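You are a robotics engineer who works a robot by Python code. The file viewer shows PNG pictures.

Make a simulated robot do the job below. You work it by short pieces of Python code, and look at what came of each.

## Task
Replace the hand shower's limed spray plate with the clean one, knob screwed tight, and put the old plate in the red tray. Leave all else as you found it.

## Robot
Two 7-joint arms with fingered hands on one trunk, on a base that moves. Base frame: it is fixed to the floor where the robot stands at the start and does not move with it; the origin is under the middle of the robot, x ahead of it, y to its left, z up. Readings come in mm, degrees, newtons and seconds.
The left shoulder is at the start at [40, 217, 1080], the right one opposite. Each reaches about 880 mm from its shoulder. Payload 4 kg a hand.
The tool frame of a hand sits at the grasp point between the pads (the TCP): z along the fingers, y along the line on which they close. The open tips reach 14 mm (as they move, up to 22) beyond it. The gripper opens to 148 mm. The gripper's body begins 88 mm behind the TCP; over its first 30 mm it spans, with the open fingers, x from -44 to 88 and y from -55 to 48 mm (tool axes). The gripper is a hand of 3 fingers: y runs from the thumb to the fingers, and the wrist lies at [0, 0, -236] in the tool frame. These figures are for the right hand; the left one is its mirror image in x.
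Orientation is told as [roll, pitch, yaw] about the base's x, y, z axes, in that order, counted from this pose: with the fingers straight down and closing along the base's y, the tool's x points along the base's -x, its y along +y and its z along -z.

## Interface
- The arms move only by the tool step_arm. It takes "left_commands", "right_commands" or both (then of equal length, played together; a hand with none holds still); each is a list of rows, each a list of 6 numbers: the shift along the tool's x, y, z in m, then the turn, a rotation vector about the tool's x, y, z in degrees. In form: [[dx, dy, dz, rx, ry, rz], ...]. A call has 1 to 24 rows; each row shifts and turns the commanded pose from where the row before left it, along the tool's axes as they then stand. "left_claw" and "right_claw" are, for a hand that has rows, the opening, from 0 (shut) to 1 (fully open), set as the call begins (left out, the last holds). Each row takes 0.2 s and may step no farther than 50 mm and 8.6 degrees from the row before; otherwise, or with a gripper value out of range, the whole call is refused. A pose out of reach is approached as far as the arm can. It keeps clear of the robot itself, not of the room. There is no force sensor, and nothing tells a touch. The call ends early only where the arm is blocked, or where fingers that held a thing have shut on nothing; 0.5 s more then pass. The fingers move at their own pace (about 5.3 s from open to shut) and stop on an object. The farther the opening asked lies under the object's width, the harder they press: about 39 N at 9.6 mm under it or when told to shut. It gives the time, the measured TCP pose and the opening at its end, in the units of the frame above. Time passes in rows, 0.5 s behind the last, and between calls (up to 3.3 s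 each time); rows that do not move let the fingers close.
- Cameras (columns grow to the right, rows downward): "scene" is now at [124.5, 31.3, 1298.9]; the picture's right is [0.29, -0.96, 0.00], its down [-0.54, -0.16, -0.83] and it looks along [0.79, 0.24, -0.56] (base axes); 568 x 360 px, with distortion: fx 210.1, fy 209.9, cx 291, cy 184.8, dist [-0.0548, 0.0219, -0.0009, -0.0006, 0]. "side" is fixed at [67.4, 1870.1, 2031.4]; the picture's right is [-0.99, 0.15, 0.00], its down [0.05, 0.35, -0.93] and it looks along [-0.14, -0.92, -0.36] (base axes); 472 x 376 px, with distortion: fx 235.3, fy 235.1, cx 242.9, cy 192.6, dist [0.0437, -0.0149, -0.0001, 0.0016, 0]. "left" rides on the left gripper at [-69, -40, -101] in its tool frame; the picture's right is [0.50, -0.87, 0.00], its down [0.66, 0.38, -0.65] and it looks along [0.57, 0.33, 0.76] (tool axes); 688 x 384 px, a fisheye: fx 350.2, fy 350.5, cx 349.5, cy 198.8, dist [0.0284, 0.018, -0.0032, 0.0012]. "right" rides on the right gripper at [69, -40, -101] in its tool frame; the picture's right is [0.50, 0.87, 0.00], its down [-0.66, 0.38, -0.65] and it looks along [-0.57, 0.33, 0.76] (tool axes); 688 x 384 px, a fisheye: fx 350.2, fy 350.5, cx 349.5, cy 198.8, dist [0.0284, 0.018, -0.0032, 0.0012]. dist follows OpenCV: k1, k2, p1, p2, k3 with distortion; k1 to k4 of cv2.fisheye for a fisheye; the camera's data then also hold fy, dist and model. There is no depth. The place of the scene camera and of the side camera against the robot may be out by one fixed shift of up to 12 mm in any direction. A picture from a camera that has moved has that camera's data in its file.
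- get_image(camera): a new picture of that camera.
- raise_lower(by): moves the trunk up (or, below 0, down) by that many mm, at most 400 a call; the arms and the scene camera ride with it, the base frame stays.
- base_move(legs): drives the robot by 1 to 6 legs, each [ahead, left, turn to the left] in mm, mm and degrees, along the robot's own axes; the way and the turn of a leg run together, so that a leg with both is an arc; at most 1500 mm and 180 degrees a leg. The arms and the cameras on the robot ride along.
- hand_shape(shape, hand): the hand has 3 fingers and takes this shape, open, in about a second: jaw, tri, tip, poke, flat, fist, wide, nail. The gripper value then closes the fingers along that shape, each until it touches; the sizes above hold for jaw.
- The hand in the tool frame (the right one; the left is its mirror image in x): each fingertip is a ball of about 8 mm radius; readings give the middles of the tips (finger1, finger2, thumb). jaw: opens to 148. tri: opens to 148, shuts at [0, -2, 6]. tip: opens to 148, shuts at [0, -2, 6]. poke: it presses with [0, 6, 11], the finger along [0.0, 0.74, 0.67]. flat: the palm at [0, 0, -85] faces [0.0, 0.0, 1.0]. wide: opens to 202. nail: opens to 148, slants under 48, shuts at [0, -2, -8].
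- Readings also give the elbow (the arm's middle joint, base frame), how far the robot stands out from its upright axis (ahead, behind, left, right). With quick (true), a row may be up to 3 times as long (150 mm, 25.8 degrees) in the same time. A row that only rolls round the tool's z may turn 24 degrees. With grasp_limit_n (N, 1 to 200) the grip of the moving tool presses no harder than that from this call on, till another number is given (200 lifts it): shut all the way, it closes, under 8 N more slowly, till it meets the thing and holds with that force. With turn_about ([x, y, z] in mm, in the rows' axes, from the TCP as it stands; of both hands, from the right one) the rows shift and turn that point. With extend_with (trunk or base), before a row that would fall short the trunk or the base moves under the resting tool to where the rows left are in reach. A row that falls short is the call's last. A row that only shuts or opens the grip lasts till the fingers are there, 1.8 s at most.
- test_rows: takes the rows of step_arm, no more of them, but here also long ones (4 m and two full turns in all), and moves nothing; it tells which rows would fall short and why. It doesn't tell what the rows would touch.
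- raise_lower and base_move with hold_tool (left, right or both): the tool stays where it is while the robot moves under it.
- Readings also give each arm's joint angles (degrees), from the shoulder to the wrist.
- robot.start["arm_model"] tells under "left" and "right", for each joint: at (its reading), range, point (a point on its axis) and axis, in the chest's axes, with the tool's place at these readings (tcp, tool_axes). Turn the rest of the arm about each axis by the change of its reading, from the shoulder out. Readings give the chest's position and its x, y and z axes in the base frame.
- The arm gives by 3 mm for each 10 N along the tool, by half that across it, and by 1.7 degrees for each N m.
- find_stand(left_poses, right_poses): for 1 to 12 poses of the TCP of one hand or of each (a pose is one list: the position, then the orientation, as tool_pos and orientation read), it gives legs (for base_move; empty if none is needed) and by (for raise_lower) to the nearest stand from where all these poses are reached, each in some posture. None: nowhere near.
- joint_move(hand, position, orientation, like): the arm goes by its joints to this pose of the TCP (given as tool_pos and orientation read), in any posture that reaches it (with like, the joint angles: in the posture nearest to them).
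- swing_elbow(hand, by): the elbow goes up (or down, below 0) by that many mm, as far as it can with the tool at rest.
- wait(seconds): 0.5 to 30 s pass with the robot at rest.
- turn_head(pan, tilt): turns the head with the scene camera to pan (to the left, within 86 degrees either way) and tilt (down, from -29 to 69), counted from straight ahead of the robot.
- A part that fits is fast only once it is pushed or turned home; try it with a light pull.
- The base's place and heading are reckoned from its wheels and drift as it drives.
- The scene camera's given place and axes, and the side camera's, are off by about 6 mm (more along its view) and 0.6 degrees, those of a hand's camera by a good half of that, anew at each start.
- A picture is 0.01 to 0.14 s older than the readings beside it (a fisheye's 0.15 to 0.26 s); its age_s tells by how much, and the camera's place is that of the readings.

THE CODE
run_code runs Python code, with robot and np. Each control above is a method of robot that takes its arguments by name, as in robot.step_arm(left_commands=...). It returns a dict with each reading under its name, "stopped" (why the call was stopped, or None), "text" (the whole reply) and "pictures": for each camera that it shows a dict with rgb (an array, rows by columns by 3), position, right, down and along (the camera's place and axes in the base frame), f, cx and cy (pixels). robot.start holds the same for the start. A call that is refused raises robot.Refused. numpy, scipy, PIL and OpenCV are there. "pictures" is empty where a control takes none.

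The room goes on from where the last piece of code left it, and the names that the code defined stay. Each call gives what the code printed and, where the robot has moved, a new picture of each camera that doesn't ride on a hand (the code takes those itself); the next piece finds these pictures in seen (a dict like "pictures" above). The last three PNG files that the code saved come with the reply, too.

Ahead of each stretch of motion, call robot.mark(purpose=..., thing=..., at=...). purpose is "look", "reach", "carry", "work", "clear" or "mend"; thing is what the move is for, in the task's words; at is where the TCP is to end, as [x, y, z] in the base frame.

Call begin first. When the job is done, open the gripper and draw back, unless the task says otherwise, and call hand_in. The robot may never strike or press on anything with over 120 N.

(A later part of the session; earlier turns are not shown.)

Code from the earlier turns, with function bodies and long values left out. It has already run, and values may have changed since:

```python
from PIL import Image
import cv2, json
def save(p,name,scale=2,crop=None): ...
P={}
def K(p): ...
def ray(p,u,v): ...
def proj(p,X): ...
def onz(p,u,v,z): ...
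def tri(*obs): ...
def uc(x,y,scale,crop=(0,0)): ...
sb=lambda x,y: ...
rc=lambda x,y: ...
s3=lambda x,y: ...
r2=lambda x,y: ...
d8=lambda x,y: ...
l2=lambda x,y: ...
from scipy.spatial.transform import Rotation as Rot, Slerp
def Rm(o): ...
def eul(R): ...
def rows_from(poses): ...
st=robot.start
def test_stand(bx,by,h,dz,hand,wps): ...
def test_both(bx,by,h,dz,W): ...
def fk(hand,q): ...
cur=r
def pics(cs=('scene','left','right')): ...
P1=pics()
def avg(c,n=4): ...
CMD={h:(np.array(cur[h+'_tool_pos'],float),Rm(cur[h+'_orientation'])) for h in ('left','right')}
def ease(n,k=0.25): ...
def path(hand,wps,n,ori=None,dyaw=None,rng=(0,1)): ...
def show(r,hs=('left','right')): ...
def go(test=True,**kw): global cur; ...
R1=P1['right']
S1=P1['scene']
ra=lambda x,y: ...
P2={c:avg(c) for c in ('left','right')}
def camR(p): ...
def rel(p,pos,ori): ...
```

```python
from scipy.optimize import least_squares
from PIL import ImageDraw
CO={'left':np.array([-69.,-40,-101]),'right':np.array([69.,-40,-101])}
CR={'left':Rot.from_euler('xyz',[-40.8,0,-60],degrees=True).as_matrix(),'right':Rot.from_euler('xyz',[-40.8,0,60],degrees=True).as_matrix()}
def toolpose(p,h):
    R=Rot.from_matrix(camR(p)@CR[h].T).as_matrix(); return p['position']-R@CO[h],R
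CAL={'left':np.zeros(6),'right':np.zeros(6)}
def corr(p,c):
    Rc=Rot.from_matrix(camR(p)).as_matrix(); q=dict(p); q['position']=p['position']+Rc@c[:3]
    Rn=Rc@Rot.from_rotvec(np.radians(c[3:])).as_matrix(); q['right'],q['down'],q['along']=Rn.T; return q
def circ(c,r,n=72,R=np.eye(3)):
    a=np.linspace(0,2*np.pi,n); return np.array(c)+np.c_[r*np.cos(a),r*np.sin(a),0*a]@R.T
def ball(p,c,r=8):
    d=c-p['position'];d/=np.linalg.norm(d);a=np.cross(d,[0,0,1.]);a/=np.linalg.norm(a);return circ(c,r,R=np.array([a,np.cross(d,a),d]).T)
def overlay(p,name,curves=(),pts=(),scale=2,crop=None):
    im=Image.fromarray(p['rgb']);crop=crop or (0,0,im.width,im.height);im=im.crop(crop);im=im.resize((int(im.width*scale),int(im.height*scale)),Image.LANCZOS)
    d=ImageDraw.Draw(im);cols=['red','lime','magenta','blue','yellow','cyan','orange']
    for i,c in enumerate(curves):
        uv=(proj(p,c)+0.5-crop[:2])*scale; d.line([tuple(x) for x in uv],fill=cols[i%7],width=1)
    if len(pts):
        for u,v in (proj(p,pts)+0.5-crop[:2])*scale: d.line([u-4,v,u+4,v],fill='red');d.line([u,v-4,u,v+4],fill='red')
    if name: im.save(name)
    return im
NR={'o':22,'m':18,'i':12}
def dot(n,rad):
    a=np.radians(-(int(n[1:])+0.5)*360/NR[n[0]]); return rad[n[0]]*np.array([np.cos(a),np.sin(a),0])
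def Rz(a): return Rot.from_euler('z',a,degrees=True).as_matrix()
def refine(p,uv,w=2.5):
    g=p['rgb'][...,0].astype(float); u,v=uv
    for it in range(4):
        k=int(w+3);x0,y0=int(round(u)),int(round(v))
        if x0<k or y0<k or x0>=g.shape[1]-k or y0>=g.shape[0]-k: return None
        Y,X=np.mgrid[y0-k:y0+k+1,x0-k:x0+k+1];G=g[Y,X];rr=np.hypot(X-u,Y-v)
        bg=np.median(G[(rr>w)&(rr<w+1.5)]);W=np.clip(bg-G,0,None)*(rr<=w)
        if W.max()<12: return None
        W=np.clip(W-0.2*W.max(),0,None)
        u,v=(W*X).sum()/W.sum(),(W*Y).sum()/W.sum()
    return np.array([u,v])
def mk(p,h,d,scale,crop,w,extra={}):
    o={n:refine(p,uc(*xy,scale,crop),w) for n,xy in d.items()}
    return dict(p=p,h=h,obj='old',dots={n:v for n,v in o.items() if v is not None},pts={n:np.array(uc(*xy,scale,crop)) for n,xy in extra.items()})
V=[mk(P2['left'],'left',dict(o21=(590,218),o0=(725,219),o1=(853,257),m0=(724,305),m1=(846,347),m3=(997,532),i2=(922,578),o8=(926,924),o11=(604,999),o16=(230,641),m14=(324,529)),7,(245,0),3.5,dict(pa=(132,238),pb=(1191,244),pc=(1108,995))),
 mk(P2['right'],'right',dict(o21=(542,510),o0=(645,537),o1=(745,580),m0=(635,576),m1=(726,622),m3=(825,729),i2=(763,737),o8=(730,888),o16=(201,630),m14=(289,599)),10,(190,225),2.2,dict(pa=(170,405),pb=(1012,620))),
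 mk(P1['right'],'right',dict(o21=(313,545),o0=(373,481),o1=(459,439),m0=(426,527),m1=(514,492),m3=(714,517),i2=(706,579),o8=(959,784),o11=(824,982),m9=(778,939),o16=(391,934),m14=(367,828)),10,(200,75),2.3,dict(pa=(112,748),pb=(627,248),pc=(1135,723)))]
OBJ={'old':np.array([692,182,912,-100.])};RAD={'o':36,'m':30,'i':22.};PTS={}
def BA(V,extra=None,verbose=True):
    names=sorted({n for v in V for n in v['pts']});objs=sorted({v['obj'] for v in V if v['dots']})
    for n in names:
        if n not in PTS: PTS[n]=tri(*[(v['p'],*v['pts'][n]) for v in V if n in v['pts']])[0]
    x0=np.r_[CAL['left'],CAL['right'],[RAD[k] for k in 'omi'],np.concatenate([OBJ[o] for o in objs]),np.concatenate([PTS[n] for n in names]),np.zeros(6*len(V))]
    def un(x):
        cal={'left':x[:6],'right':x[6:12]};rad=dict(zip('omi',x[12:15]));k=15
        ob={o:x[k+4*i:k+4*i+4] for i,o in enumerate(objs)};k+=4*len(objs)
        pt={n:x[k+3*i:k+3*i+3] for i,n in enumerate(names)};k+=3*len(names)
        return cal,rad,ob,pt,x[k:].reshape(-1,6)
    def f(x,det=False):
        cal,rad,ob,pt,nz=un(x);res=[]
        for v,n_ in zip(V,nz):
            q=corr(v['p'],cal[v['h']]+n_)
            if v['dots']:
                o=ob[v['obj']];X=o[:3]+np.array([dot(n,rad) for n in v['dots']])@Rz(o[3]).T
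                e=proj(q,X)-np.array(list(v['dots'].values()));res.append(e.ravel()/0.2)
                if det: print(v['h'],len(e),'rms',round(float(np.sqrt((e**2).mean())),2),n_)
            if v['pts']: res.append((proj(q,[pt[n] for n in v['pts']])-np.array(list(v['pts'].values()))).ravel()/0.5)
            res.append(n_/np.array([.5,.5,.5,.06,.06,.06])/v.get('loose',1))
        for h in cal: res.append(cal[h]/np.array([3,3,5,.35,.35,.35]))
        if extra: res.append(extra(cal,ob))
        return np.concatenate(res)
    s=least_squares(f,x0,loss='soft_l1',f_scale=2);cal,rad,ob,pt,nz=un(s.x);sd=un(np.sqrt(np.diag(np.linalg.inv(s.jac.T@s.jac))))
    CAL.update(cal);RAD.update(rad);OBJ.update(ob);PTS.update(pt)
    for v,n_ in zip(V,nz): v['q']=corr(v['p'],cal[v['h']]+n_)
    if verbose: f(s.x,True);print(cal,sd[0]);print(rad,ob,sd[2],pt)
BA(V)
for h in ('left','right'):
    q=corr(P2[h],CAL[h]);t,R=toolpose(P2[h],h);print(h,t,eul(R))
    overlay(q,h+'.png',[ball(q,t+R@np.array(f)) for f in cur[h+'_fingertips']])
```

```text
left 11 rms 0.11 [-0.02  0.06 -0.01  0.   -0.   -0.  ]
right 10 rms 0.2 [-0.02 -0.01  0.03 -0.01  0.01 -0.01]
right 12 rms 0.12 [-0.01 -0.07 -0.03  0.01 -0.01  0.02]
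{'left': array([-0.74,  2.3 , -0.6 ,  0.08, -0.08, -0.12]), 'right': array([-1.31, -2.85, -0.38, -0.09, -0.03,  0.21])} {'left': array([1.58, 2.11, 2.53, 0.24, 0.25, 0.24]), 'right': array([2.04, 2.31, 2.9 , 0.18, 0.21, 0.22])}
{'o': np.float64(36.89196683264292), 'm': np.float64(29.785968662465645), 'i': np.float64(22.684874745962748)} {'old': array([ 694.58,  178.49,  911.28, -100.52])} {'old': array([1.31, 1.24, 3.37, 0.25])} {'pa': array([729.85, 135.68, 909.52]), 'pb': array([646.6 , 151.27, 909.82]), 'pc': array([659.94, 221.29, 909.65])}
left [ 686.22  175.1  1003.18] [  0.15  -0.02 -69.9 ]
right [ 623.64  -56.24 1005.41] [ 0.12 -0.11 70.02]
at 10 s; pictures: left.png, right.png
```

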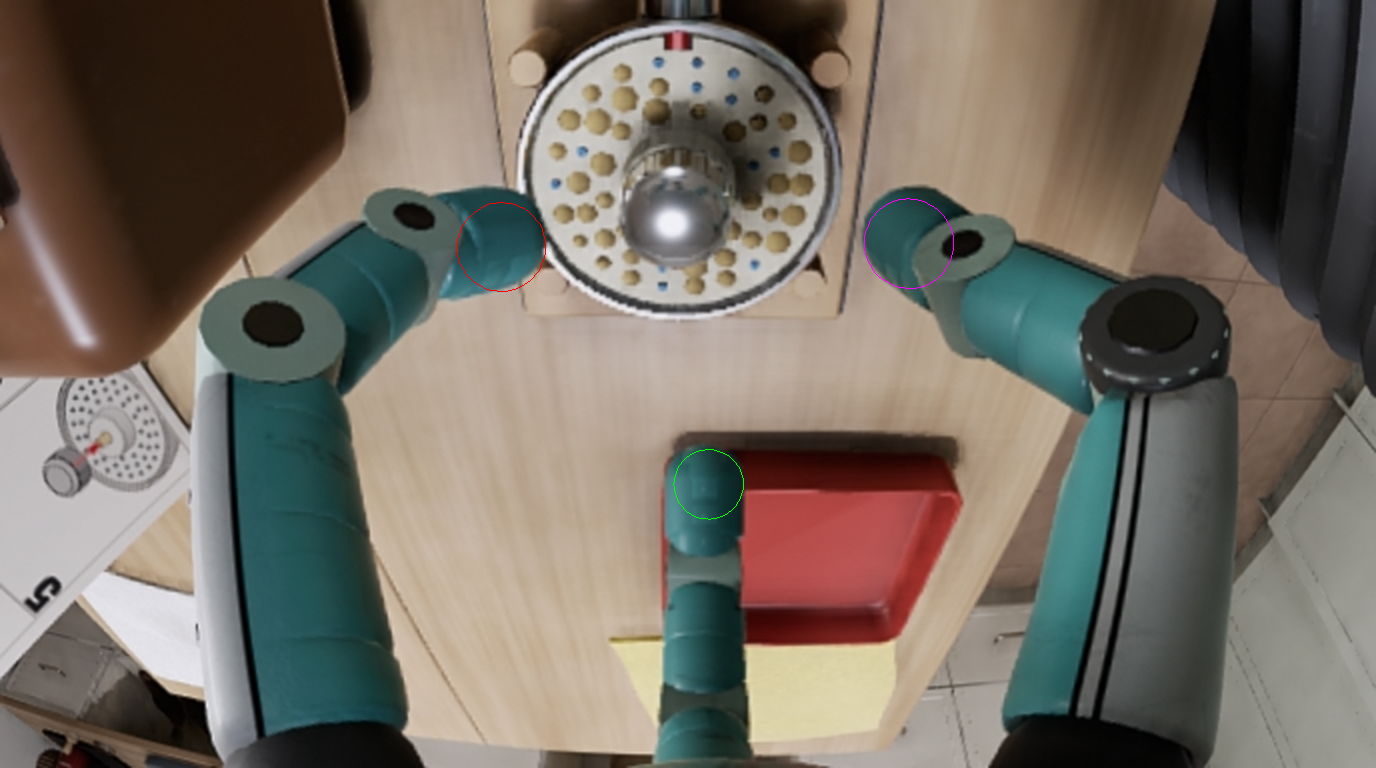

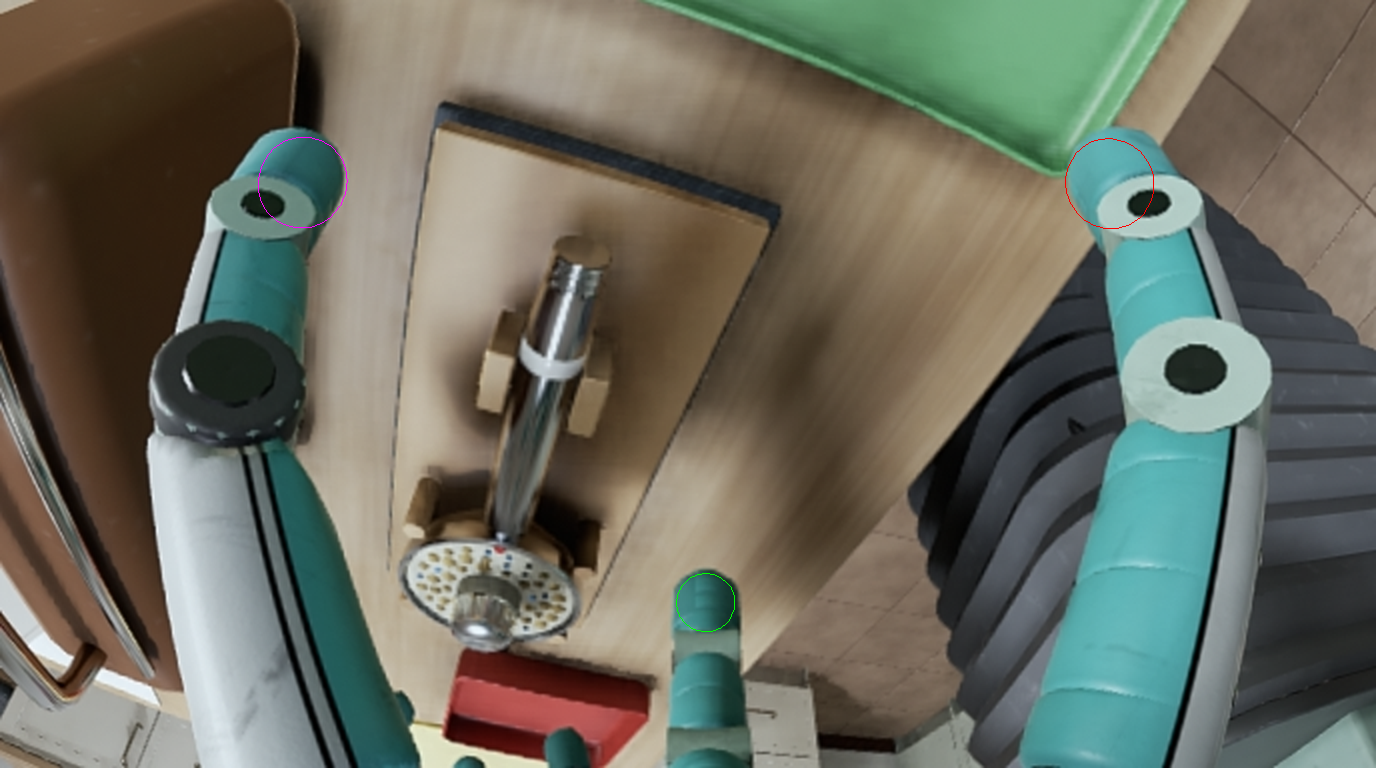

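```python
c=OBJ['old'][:3]
cv=[circ(c+[0,0,-0.7],44),circ(c+[0,0,-0.7],16),circ(c+[0,0,11.3],16),circ(c+[0,0,11.3],14),circ(c+[0,0,27],14)]
overlay(V[0]['q'],'a.png',cv,scale=7,crop=(245,0,435,170))
overlay(V[1]['q'],'b.png',cv,scale=10,crop=(190,225,310,335))
overlay(V[2]['q'],'c.png',cv,scale=10,crop=(200,75,330,200));
```

```text
at 10 s; pictures: a.png, b.png, c.png
```

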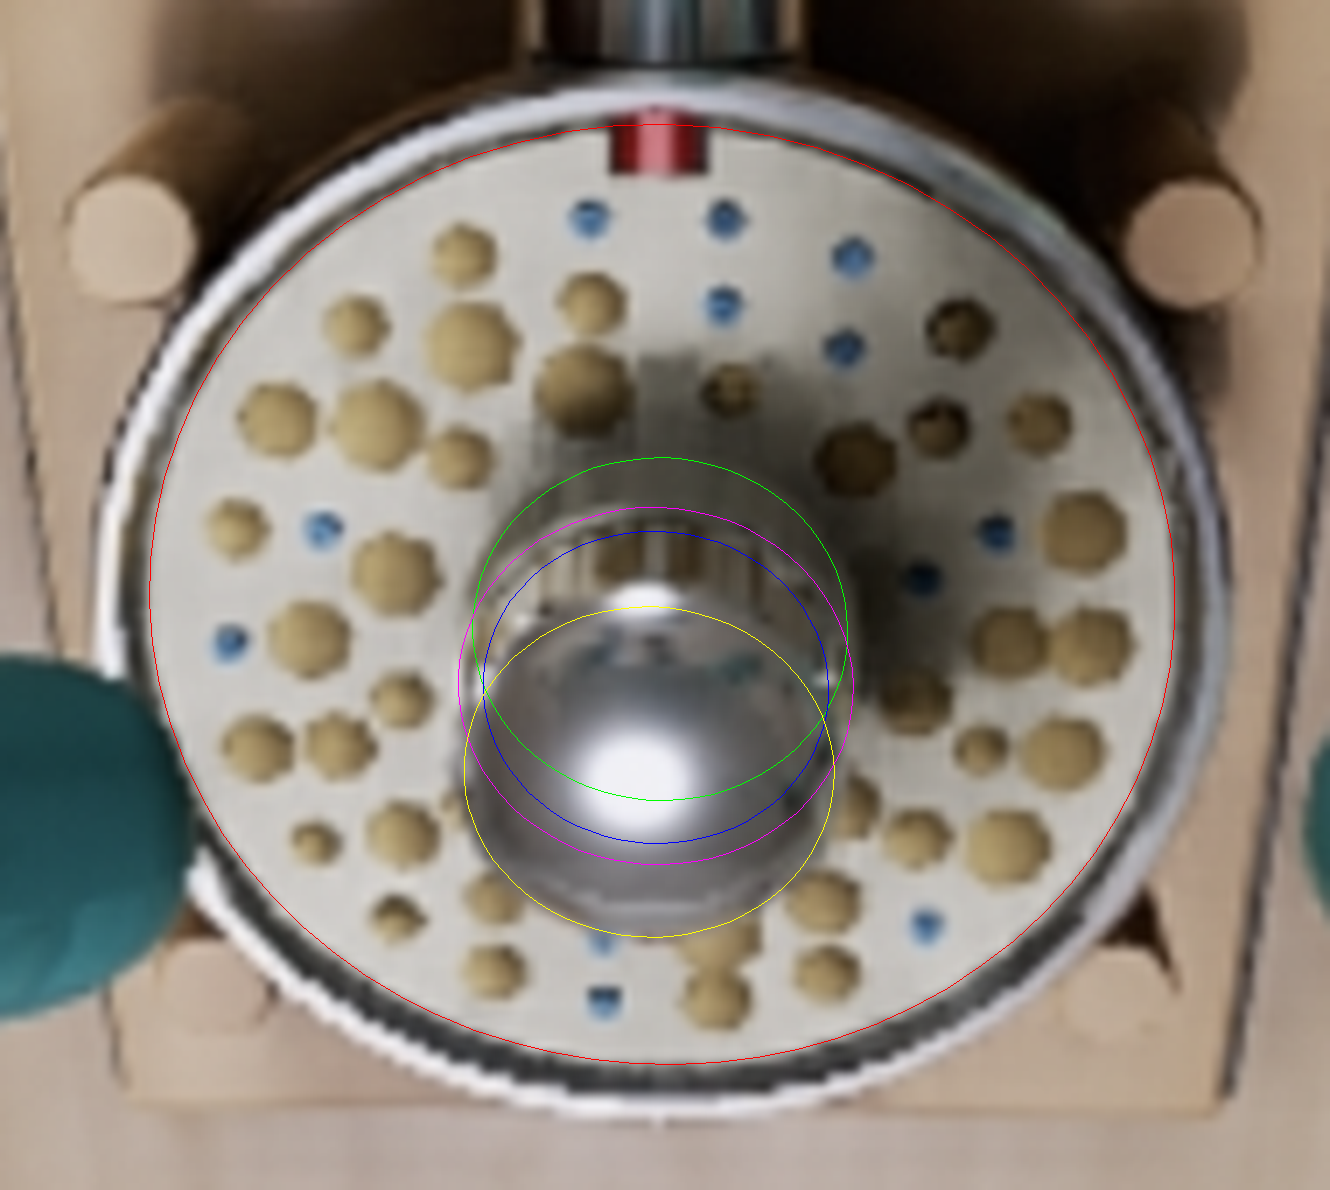

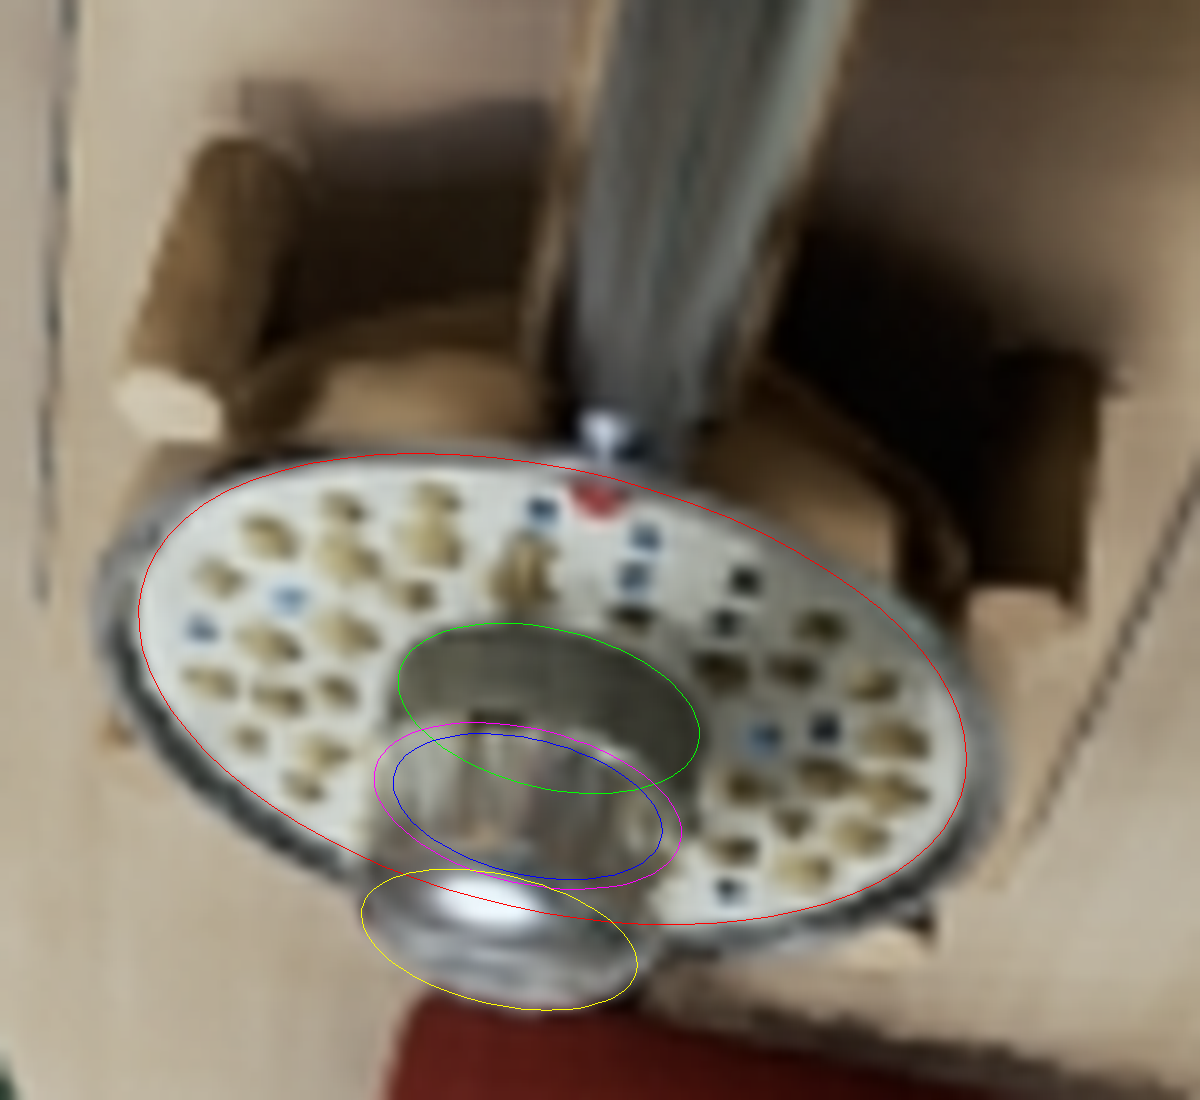

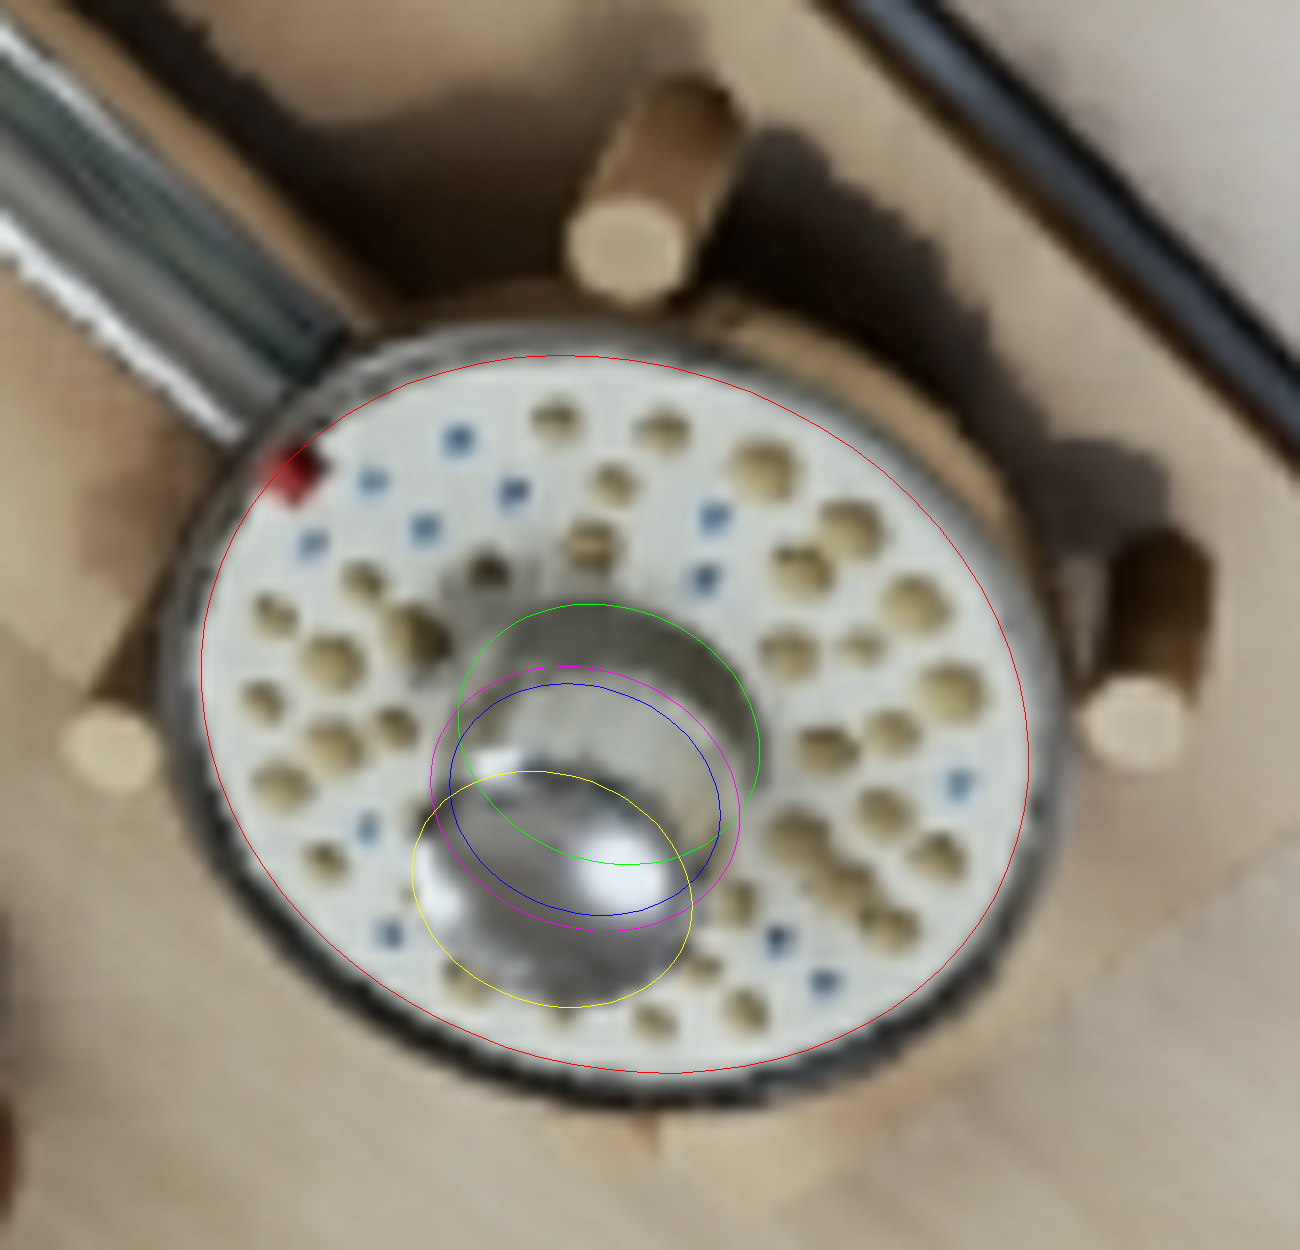

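```python
CMD['left']=(np.array([686.6,174.8,1003.4]),Rm([0.15,0,-69.95]))
CMD['right']=(np.array([623.4,-56.5,1005.7]),Rm([0.1,-0.1,70]))
r=go(left=path('left',[(694.6,178.5,985),(694.6,178.5,937)],7,[0,0,-80]),left_claw=42/148)
BLUE=['o21','o0','o1','m0','m1','m3','i2','o8','o11','m9','o16','m14']
ALL=[k+str(i) for k in NR for i in range(NR[k])]
def dotsX(o,names): return o[:3]+np.array([dot(n,RAD) for n in names])@Rz(o[3]).T
P3={c:avg(c) for c in ('left','right')}
q=corr(P3['left'],CAL['left']);print(toolpose(P3['left'],'left')[0])
overlay(q,'a.png',[],dotsX(OBJ['old'],BLUE),scale=4,crop=(180,0,530,290))
save(P3['right'],'b.png',7,(160,225,340,384))
```

```text
t 13.0 stopped None chest [174.2, 182.5, 1157.9]
left [692.9, 179.5, 938.8] [-0.3, -0.2, -80.2] cmd [694.6 178.5 937. ] [  0.   0. -80.] open 43.2 [[-24.6, 14.0, 6.1], [25.0, 15.6, 6.1], [-0.1, -29.0, 6.4]] q [93.1, -2.7, -91.3, 70.5, -121.4, 108.7, -141.3]
[691.74 181.51 939.17]
at 13 s; pictures: scene, side, a.png, b.png
```

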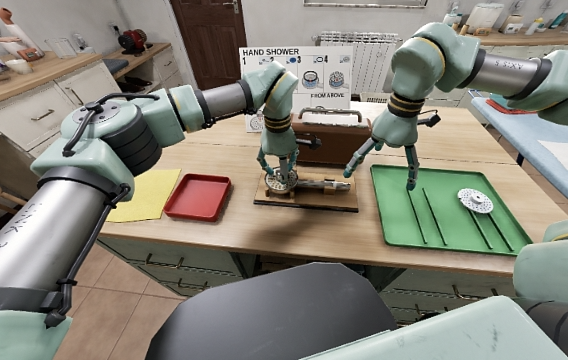

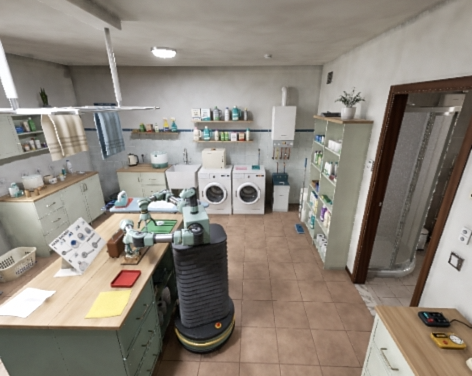

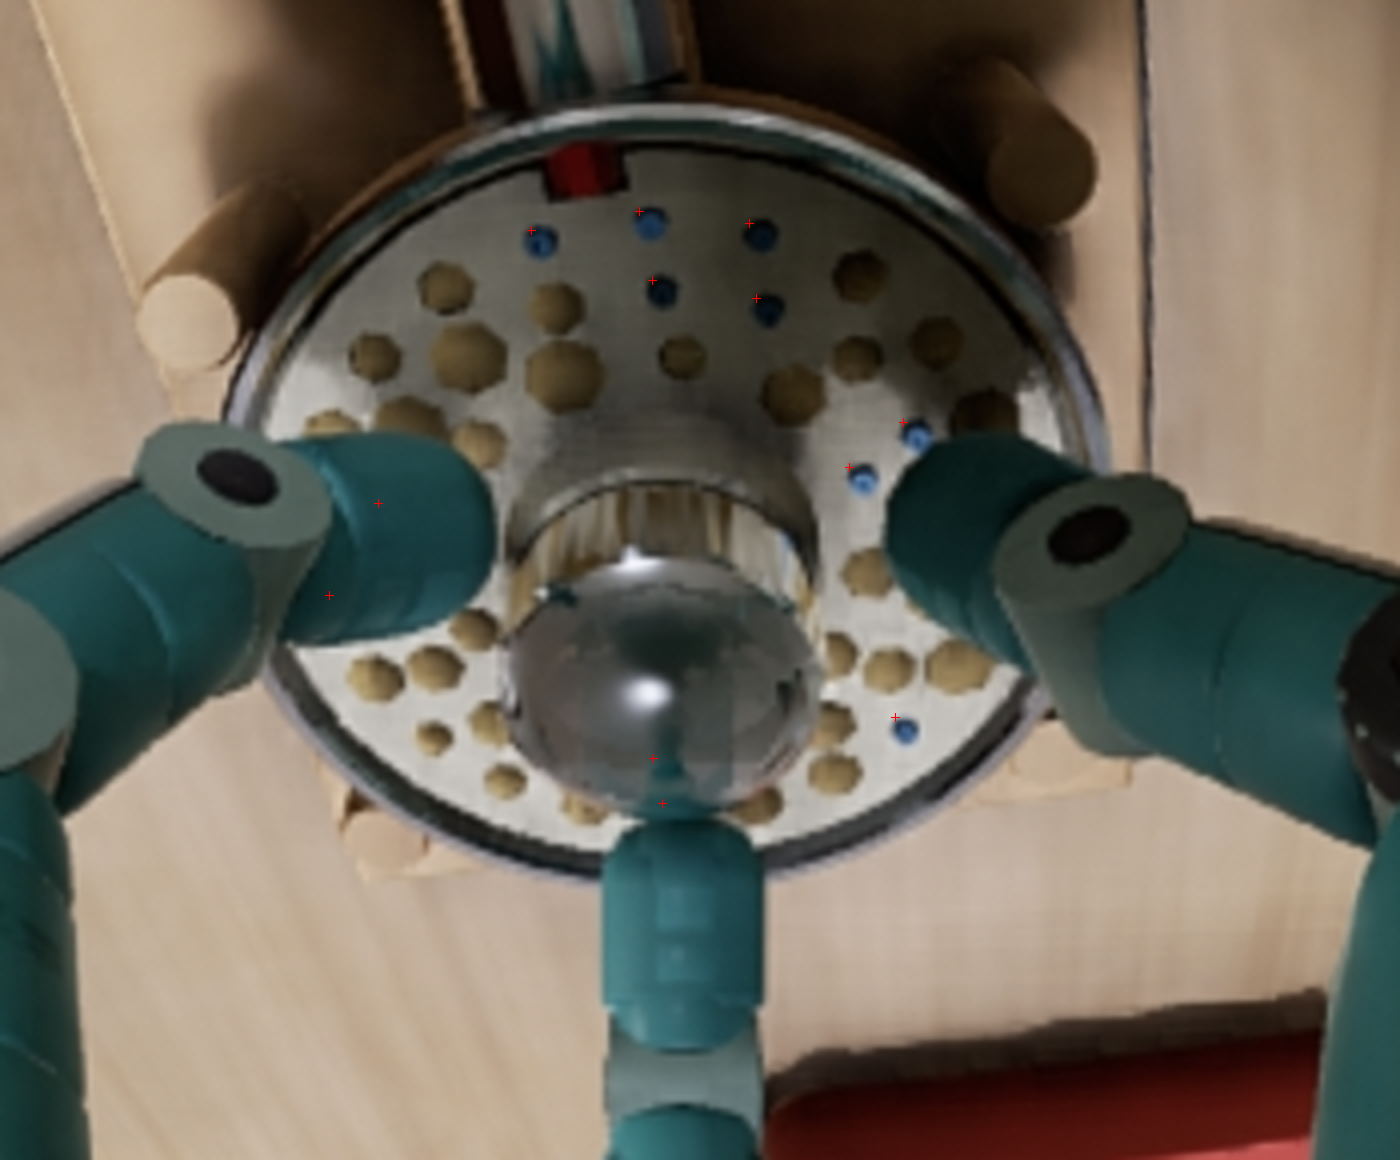

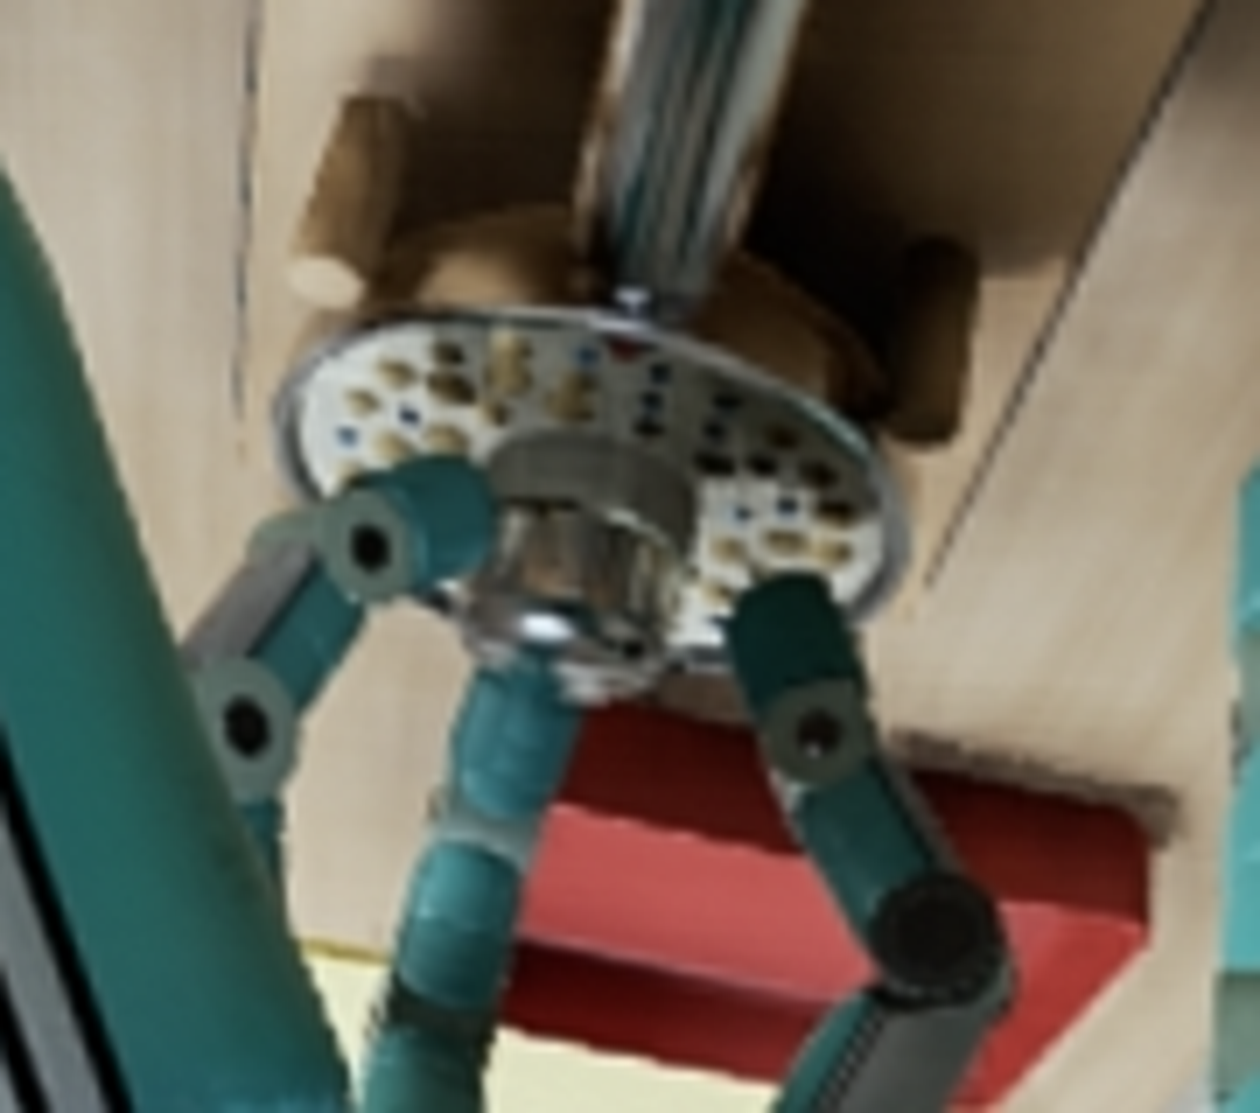

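```python
def fuse(p,h,pos,ori):
    t,R=toolpose(p,h);t=(t+np.array(pos))/2;R=Rot.from_matrix([R,Rm(ori)]).mean().as_matrix()
    q=dict(p);q['position']=t+R@CO[h];q['right'],q['down'],q['along']=(R@CR[h]).T;return q
def snap(h): 
    p=fuse(avg(h),h,cur[h+'_tool_pos'],cur[h+'_orientation']);p['tips']=np.array(cur[h+'_fingertips']);return p
V[0]['p']=fuse(P2['left'],'left',[687.0,174.4,1003.6],[0.2,0,-70]);V[1]['p']=fuse(P2['right'],'right',[623.1,-56.8,1006],[.1,-.1,70]);V[2]['p']=fuse(P1['right'],'right',[550.8,181.3,1111.8],[-.1,.2,9.4])
def blue_blobs(p):
    f=p['rgb'].astype(float);b=(f[...,2]-0.5*(f[...,0]+f[...,1]))/(f.sum(2)/3+15);m=((b>0.14)&(f[...,2]>1.13*f[...,1])).astype(np.uint8)
    n,lab,stt,cen=cv2.connectedComponentsWithStats(m)
    return np.array([cen[i] for i in range(1,n) if 3<=stt[i,4]<=130 and max(stt[i,2:4])<15])
def view(p,h,obj,names,o=None,maxd=14):
    q=corr(p,CAL[h]);o=OBJ[obj] if o is None else o;X=dotsX(o,names);uv=proj(q,X);B=blue_blobs(p)
    d=B[None]-uv[:,None];j=np.linalg.norm(d,axis=2).argmin(1);e=d[np.arange(len(uv)),j];ok=np.linalg.norm(e,axis=1)<maxd
    sh=np.median(e[ok],0);ok&=np.linalg.norm(e-sh,axis=1)<4
    D={n:refine(p,B[k],1.5*350/np.linalg.norm(x-q['position'])+0.8) for n,k,g,x in zip(names,j,ok,X) if g}
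    return dict(p=p,h=h,obj=obj,dots={n:v for n,v in D.items() if v is not None},pts={},loose=1.5)
def true_tool(v):
    h=v['h'];c=CAL[h];Rc=camR(v['q'])@Rot.from_rotvec(np.radians(c[3:])).as_matrix().T;pc=v['q']['position']-Rc@c[:3]
    R=Rc@CR[h].T;return pc-R@CO[h],R
for v in V: v['loose']=1.5
V.append(view(snap('left'),'left','old',BLUE));print(V[-1]['dots'].keys())
BA(V)
t,R=true_tool(V[-1]);print(t,eul(R),OBJ['old'][:3]-t)
q=V[-1]['q']
overlay(q,'a.png',[ball(q,t+R@(Rz(a)@[0,-29,6])) for a in (0,120,240)],dotsX(OBJ['old'],BLUE),scale=4,crop=(180,0,530,290))
q2=dict(V[1]['q']);q2['rgb']=P3['right']['rgb']
overlay(q2,'b.png',[ball(q2,t+R@(Rz(a)@[0,-29,6])) for a in (0,120,240)],dotsX(OBJ['old'],BLUE),scale=7,crop=(160,225,340,384));
```

```text
dict_keys(['o21', 'o0', 'o1', 'm0', 'm1', 'm3', 'i2', 'o8'])
left 11 rms 0.13 [ 0.23  0.4  -0.14 -0.01  0.02 -0.04]
right 10 rms 0.19 [-0.06  0.03  0.08 -0.03  0.01 -0.01]
right 12 rms 0.12 [-0.05 -0.15 -0.06  0.02 -0.01  0.02]
left 8 rms 0.46 [-0.28 -0.24  0.14  0.02 -0.02  0.04]
{'left': array([-0.8 ,  2.47, -0.05,  0.22,  0.01,  0.  ]), 'right': array([-1.84, -2.09,  0.78, -0.11, -0.02,  0.17])} {'left': array([1.57, 2.09, 2.6 , 0.21, 0.24, 0.23]), 'right': array([2.02, 2.25, 3.05, 0.19, 0.22, 0.22])}
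{'o': np.float64(36.6551481760456), 'm': np.float64(29.65159985372849), 'i': np.float64(22.660098259839163)} {'old': array([ 694.26,  178.06,  912.38, -100.54])} {'old': array([1.37, 1.43, 3.27, 0.25])} {'pa': array([729.29, 135.44, 910.66]), 'pb': array([646.51, 151.04, 910.9 ]), 'pc': array([659.83, 220.64, 910.77])}
[692.59 180.27 938.69] [ -0.33  -0.16 -80.18] [  1.67  -2.21 -26.3 ]
at 13 s; pictures: a.png, b.png
```

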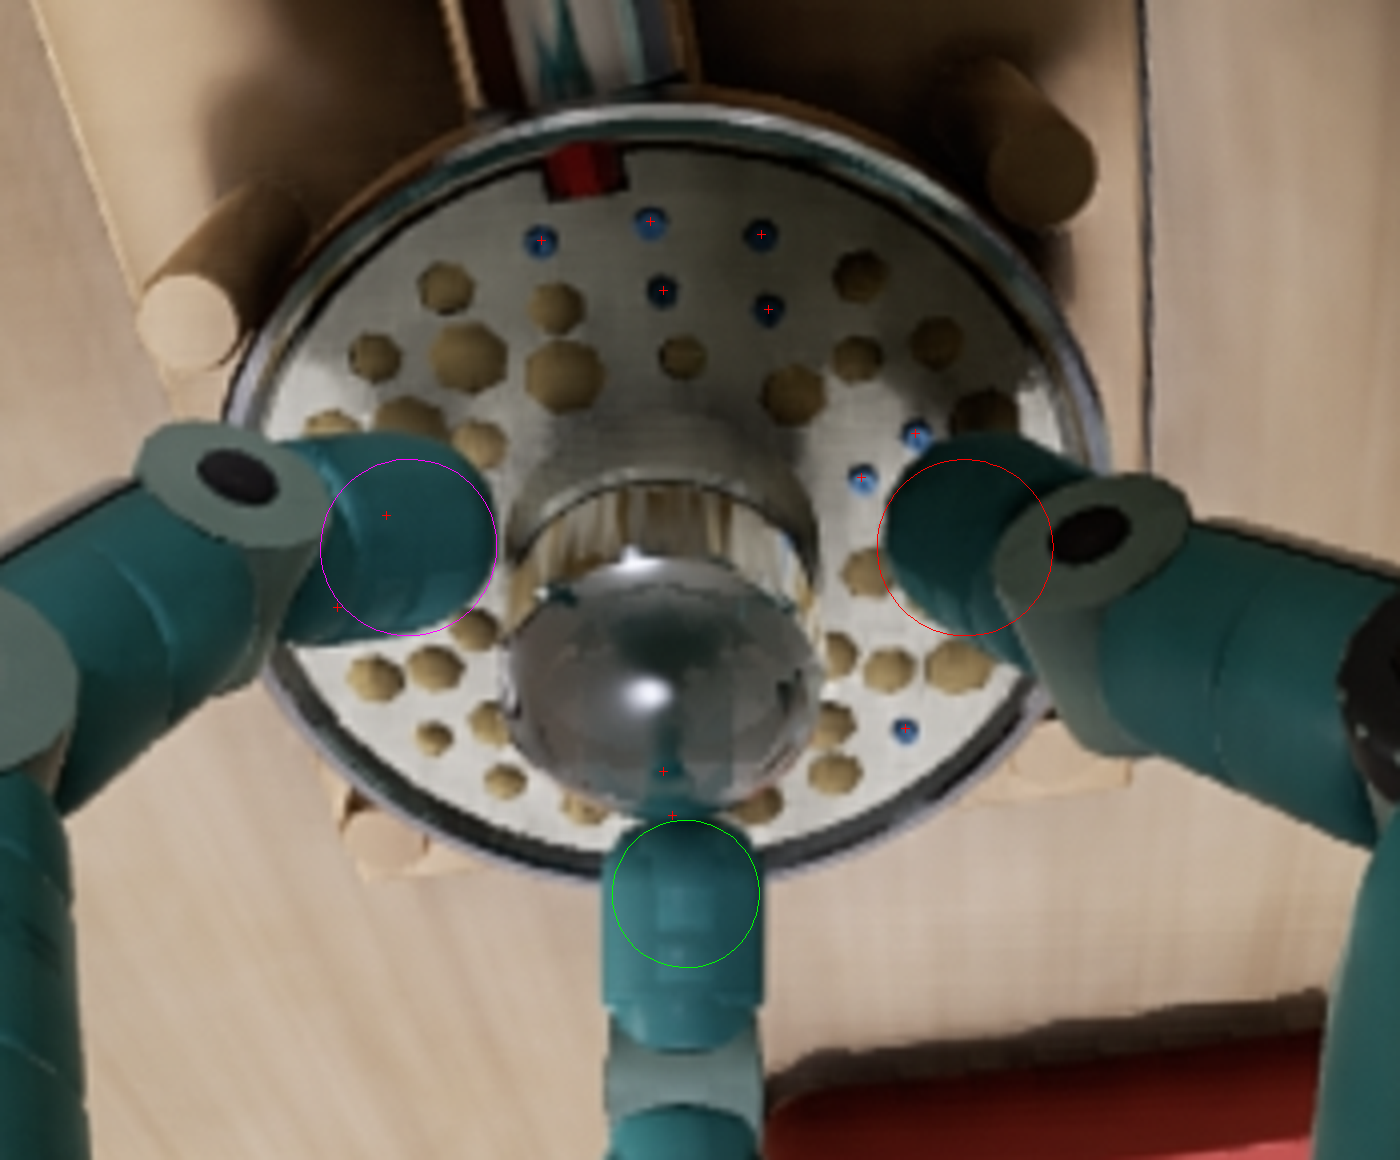

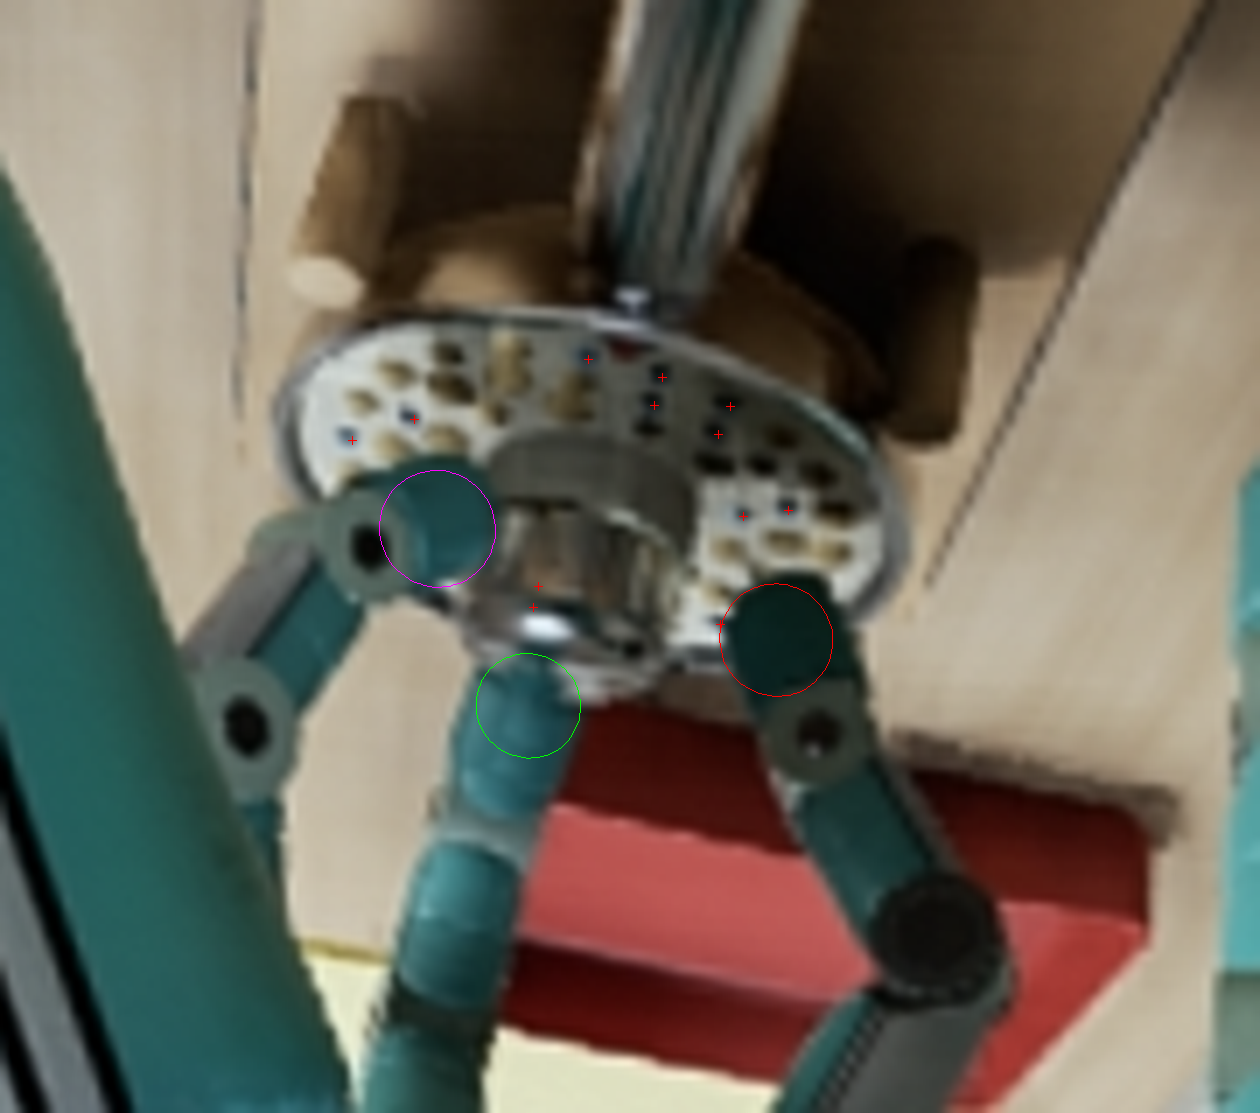

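```python
def hold(ps,n): return ps+[ps[-1]]*n
tgt=CMD['left'][0]+[1.8,-2.1,-1.5]
r=go(left=hold(path('left',[tgt],1),5),left_claw=0.0)
def where(h,obj='old',names=BLUE,add=False,o=None):
    v=view(snap(h),h,obj,names,o);q=corr(v['p'],CAL[h]);n=list(v['dots']);uv=np.array([v['dots'][k] for k in n])
    o0=OBJ[obj] if o is None else o
    s=least_squares(lambda o:(proj(q,dotsX(o,n))-uv).ravel(),o0,loss='soft_l1',f_scale=0.3)
    t,R=toolpose(v['p'],h)
    print(h,'tool',t,eul(R),'plate',s.x,'plate-tool',s.x[:3]-t,'in tool',R.T@(s.x[:3]-t),'n',len(n),'rms',round(float(np.sqrt((s.fun**2).mean())),2))
    v['q']=q;v['fit']=s.x
    if add: V.append(v)
    return v
v=where('left');vr=where('right')
overlay(v['q'],'a.png',[],dotsX(v['fit'],BLUE),scale=4,crop=(180,0,530,290))
save(vr['p'],'b.png',7,(160,225,340,384))
```

```text
t 14.6 stopped None chest [174.4, 182.5, 1157.9]
left [694.7, 177.3, 935.9] [-0.3, -0.1, -80.2] cmd [696.4 176.4 935.5] [  0.   0. -80.] open 25.8 [[-16.5, 8.5, 5.2], [17.0, 9.8, 5.7], [-0.5, -18.9, 5.3]] q [93.0, -3.3, -91.5, 69.3, -121.3, 108.5, -141.8]
left tool [694.81 177.59 936.07] [ -0.29  -0.08 -80.13] plate [ 694.29  176.93  911.49 -100.27] plate-tool [ -0.52  -0.65 -24.58] in tool [-0.52 -0.5  24.58] n 7 rms 0.28
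right tool [ 622.97  -56.66 1005.71] [ 0.12 -0.11 70.01] plate [ 10406.6   59538.28 -42590.16     33.69] plate-tool [  9783.63  59594.94 -43595.87] in tool [-59268.08  11092.97  43727.77] n 2 rms 0.0
at 15 s; pictures: scene, side, a.png, b.png
```

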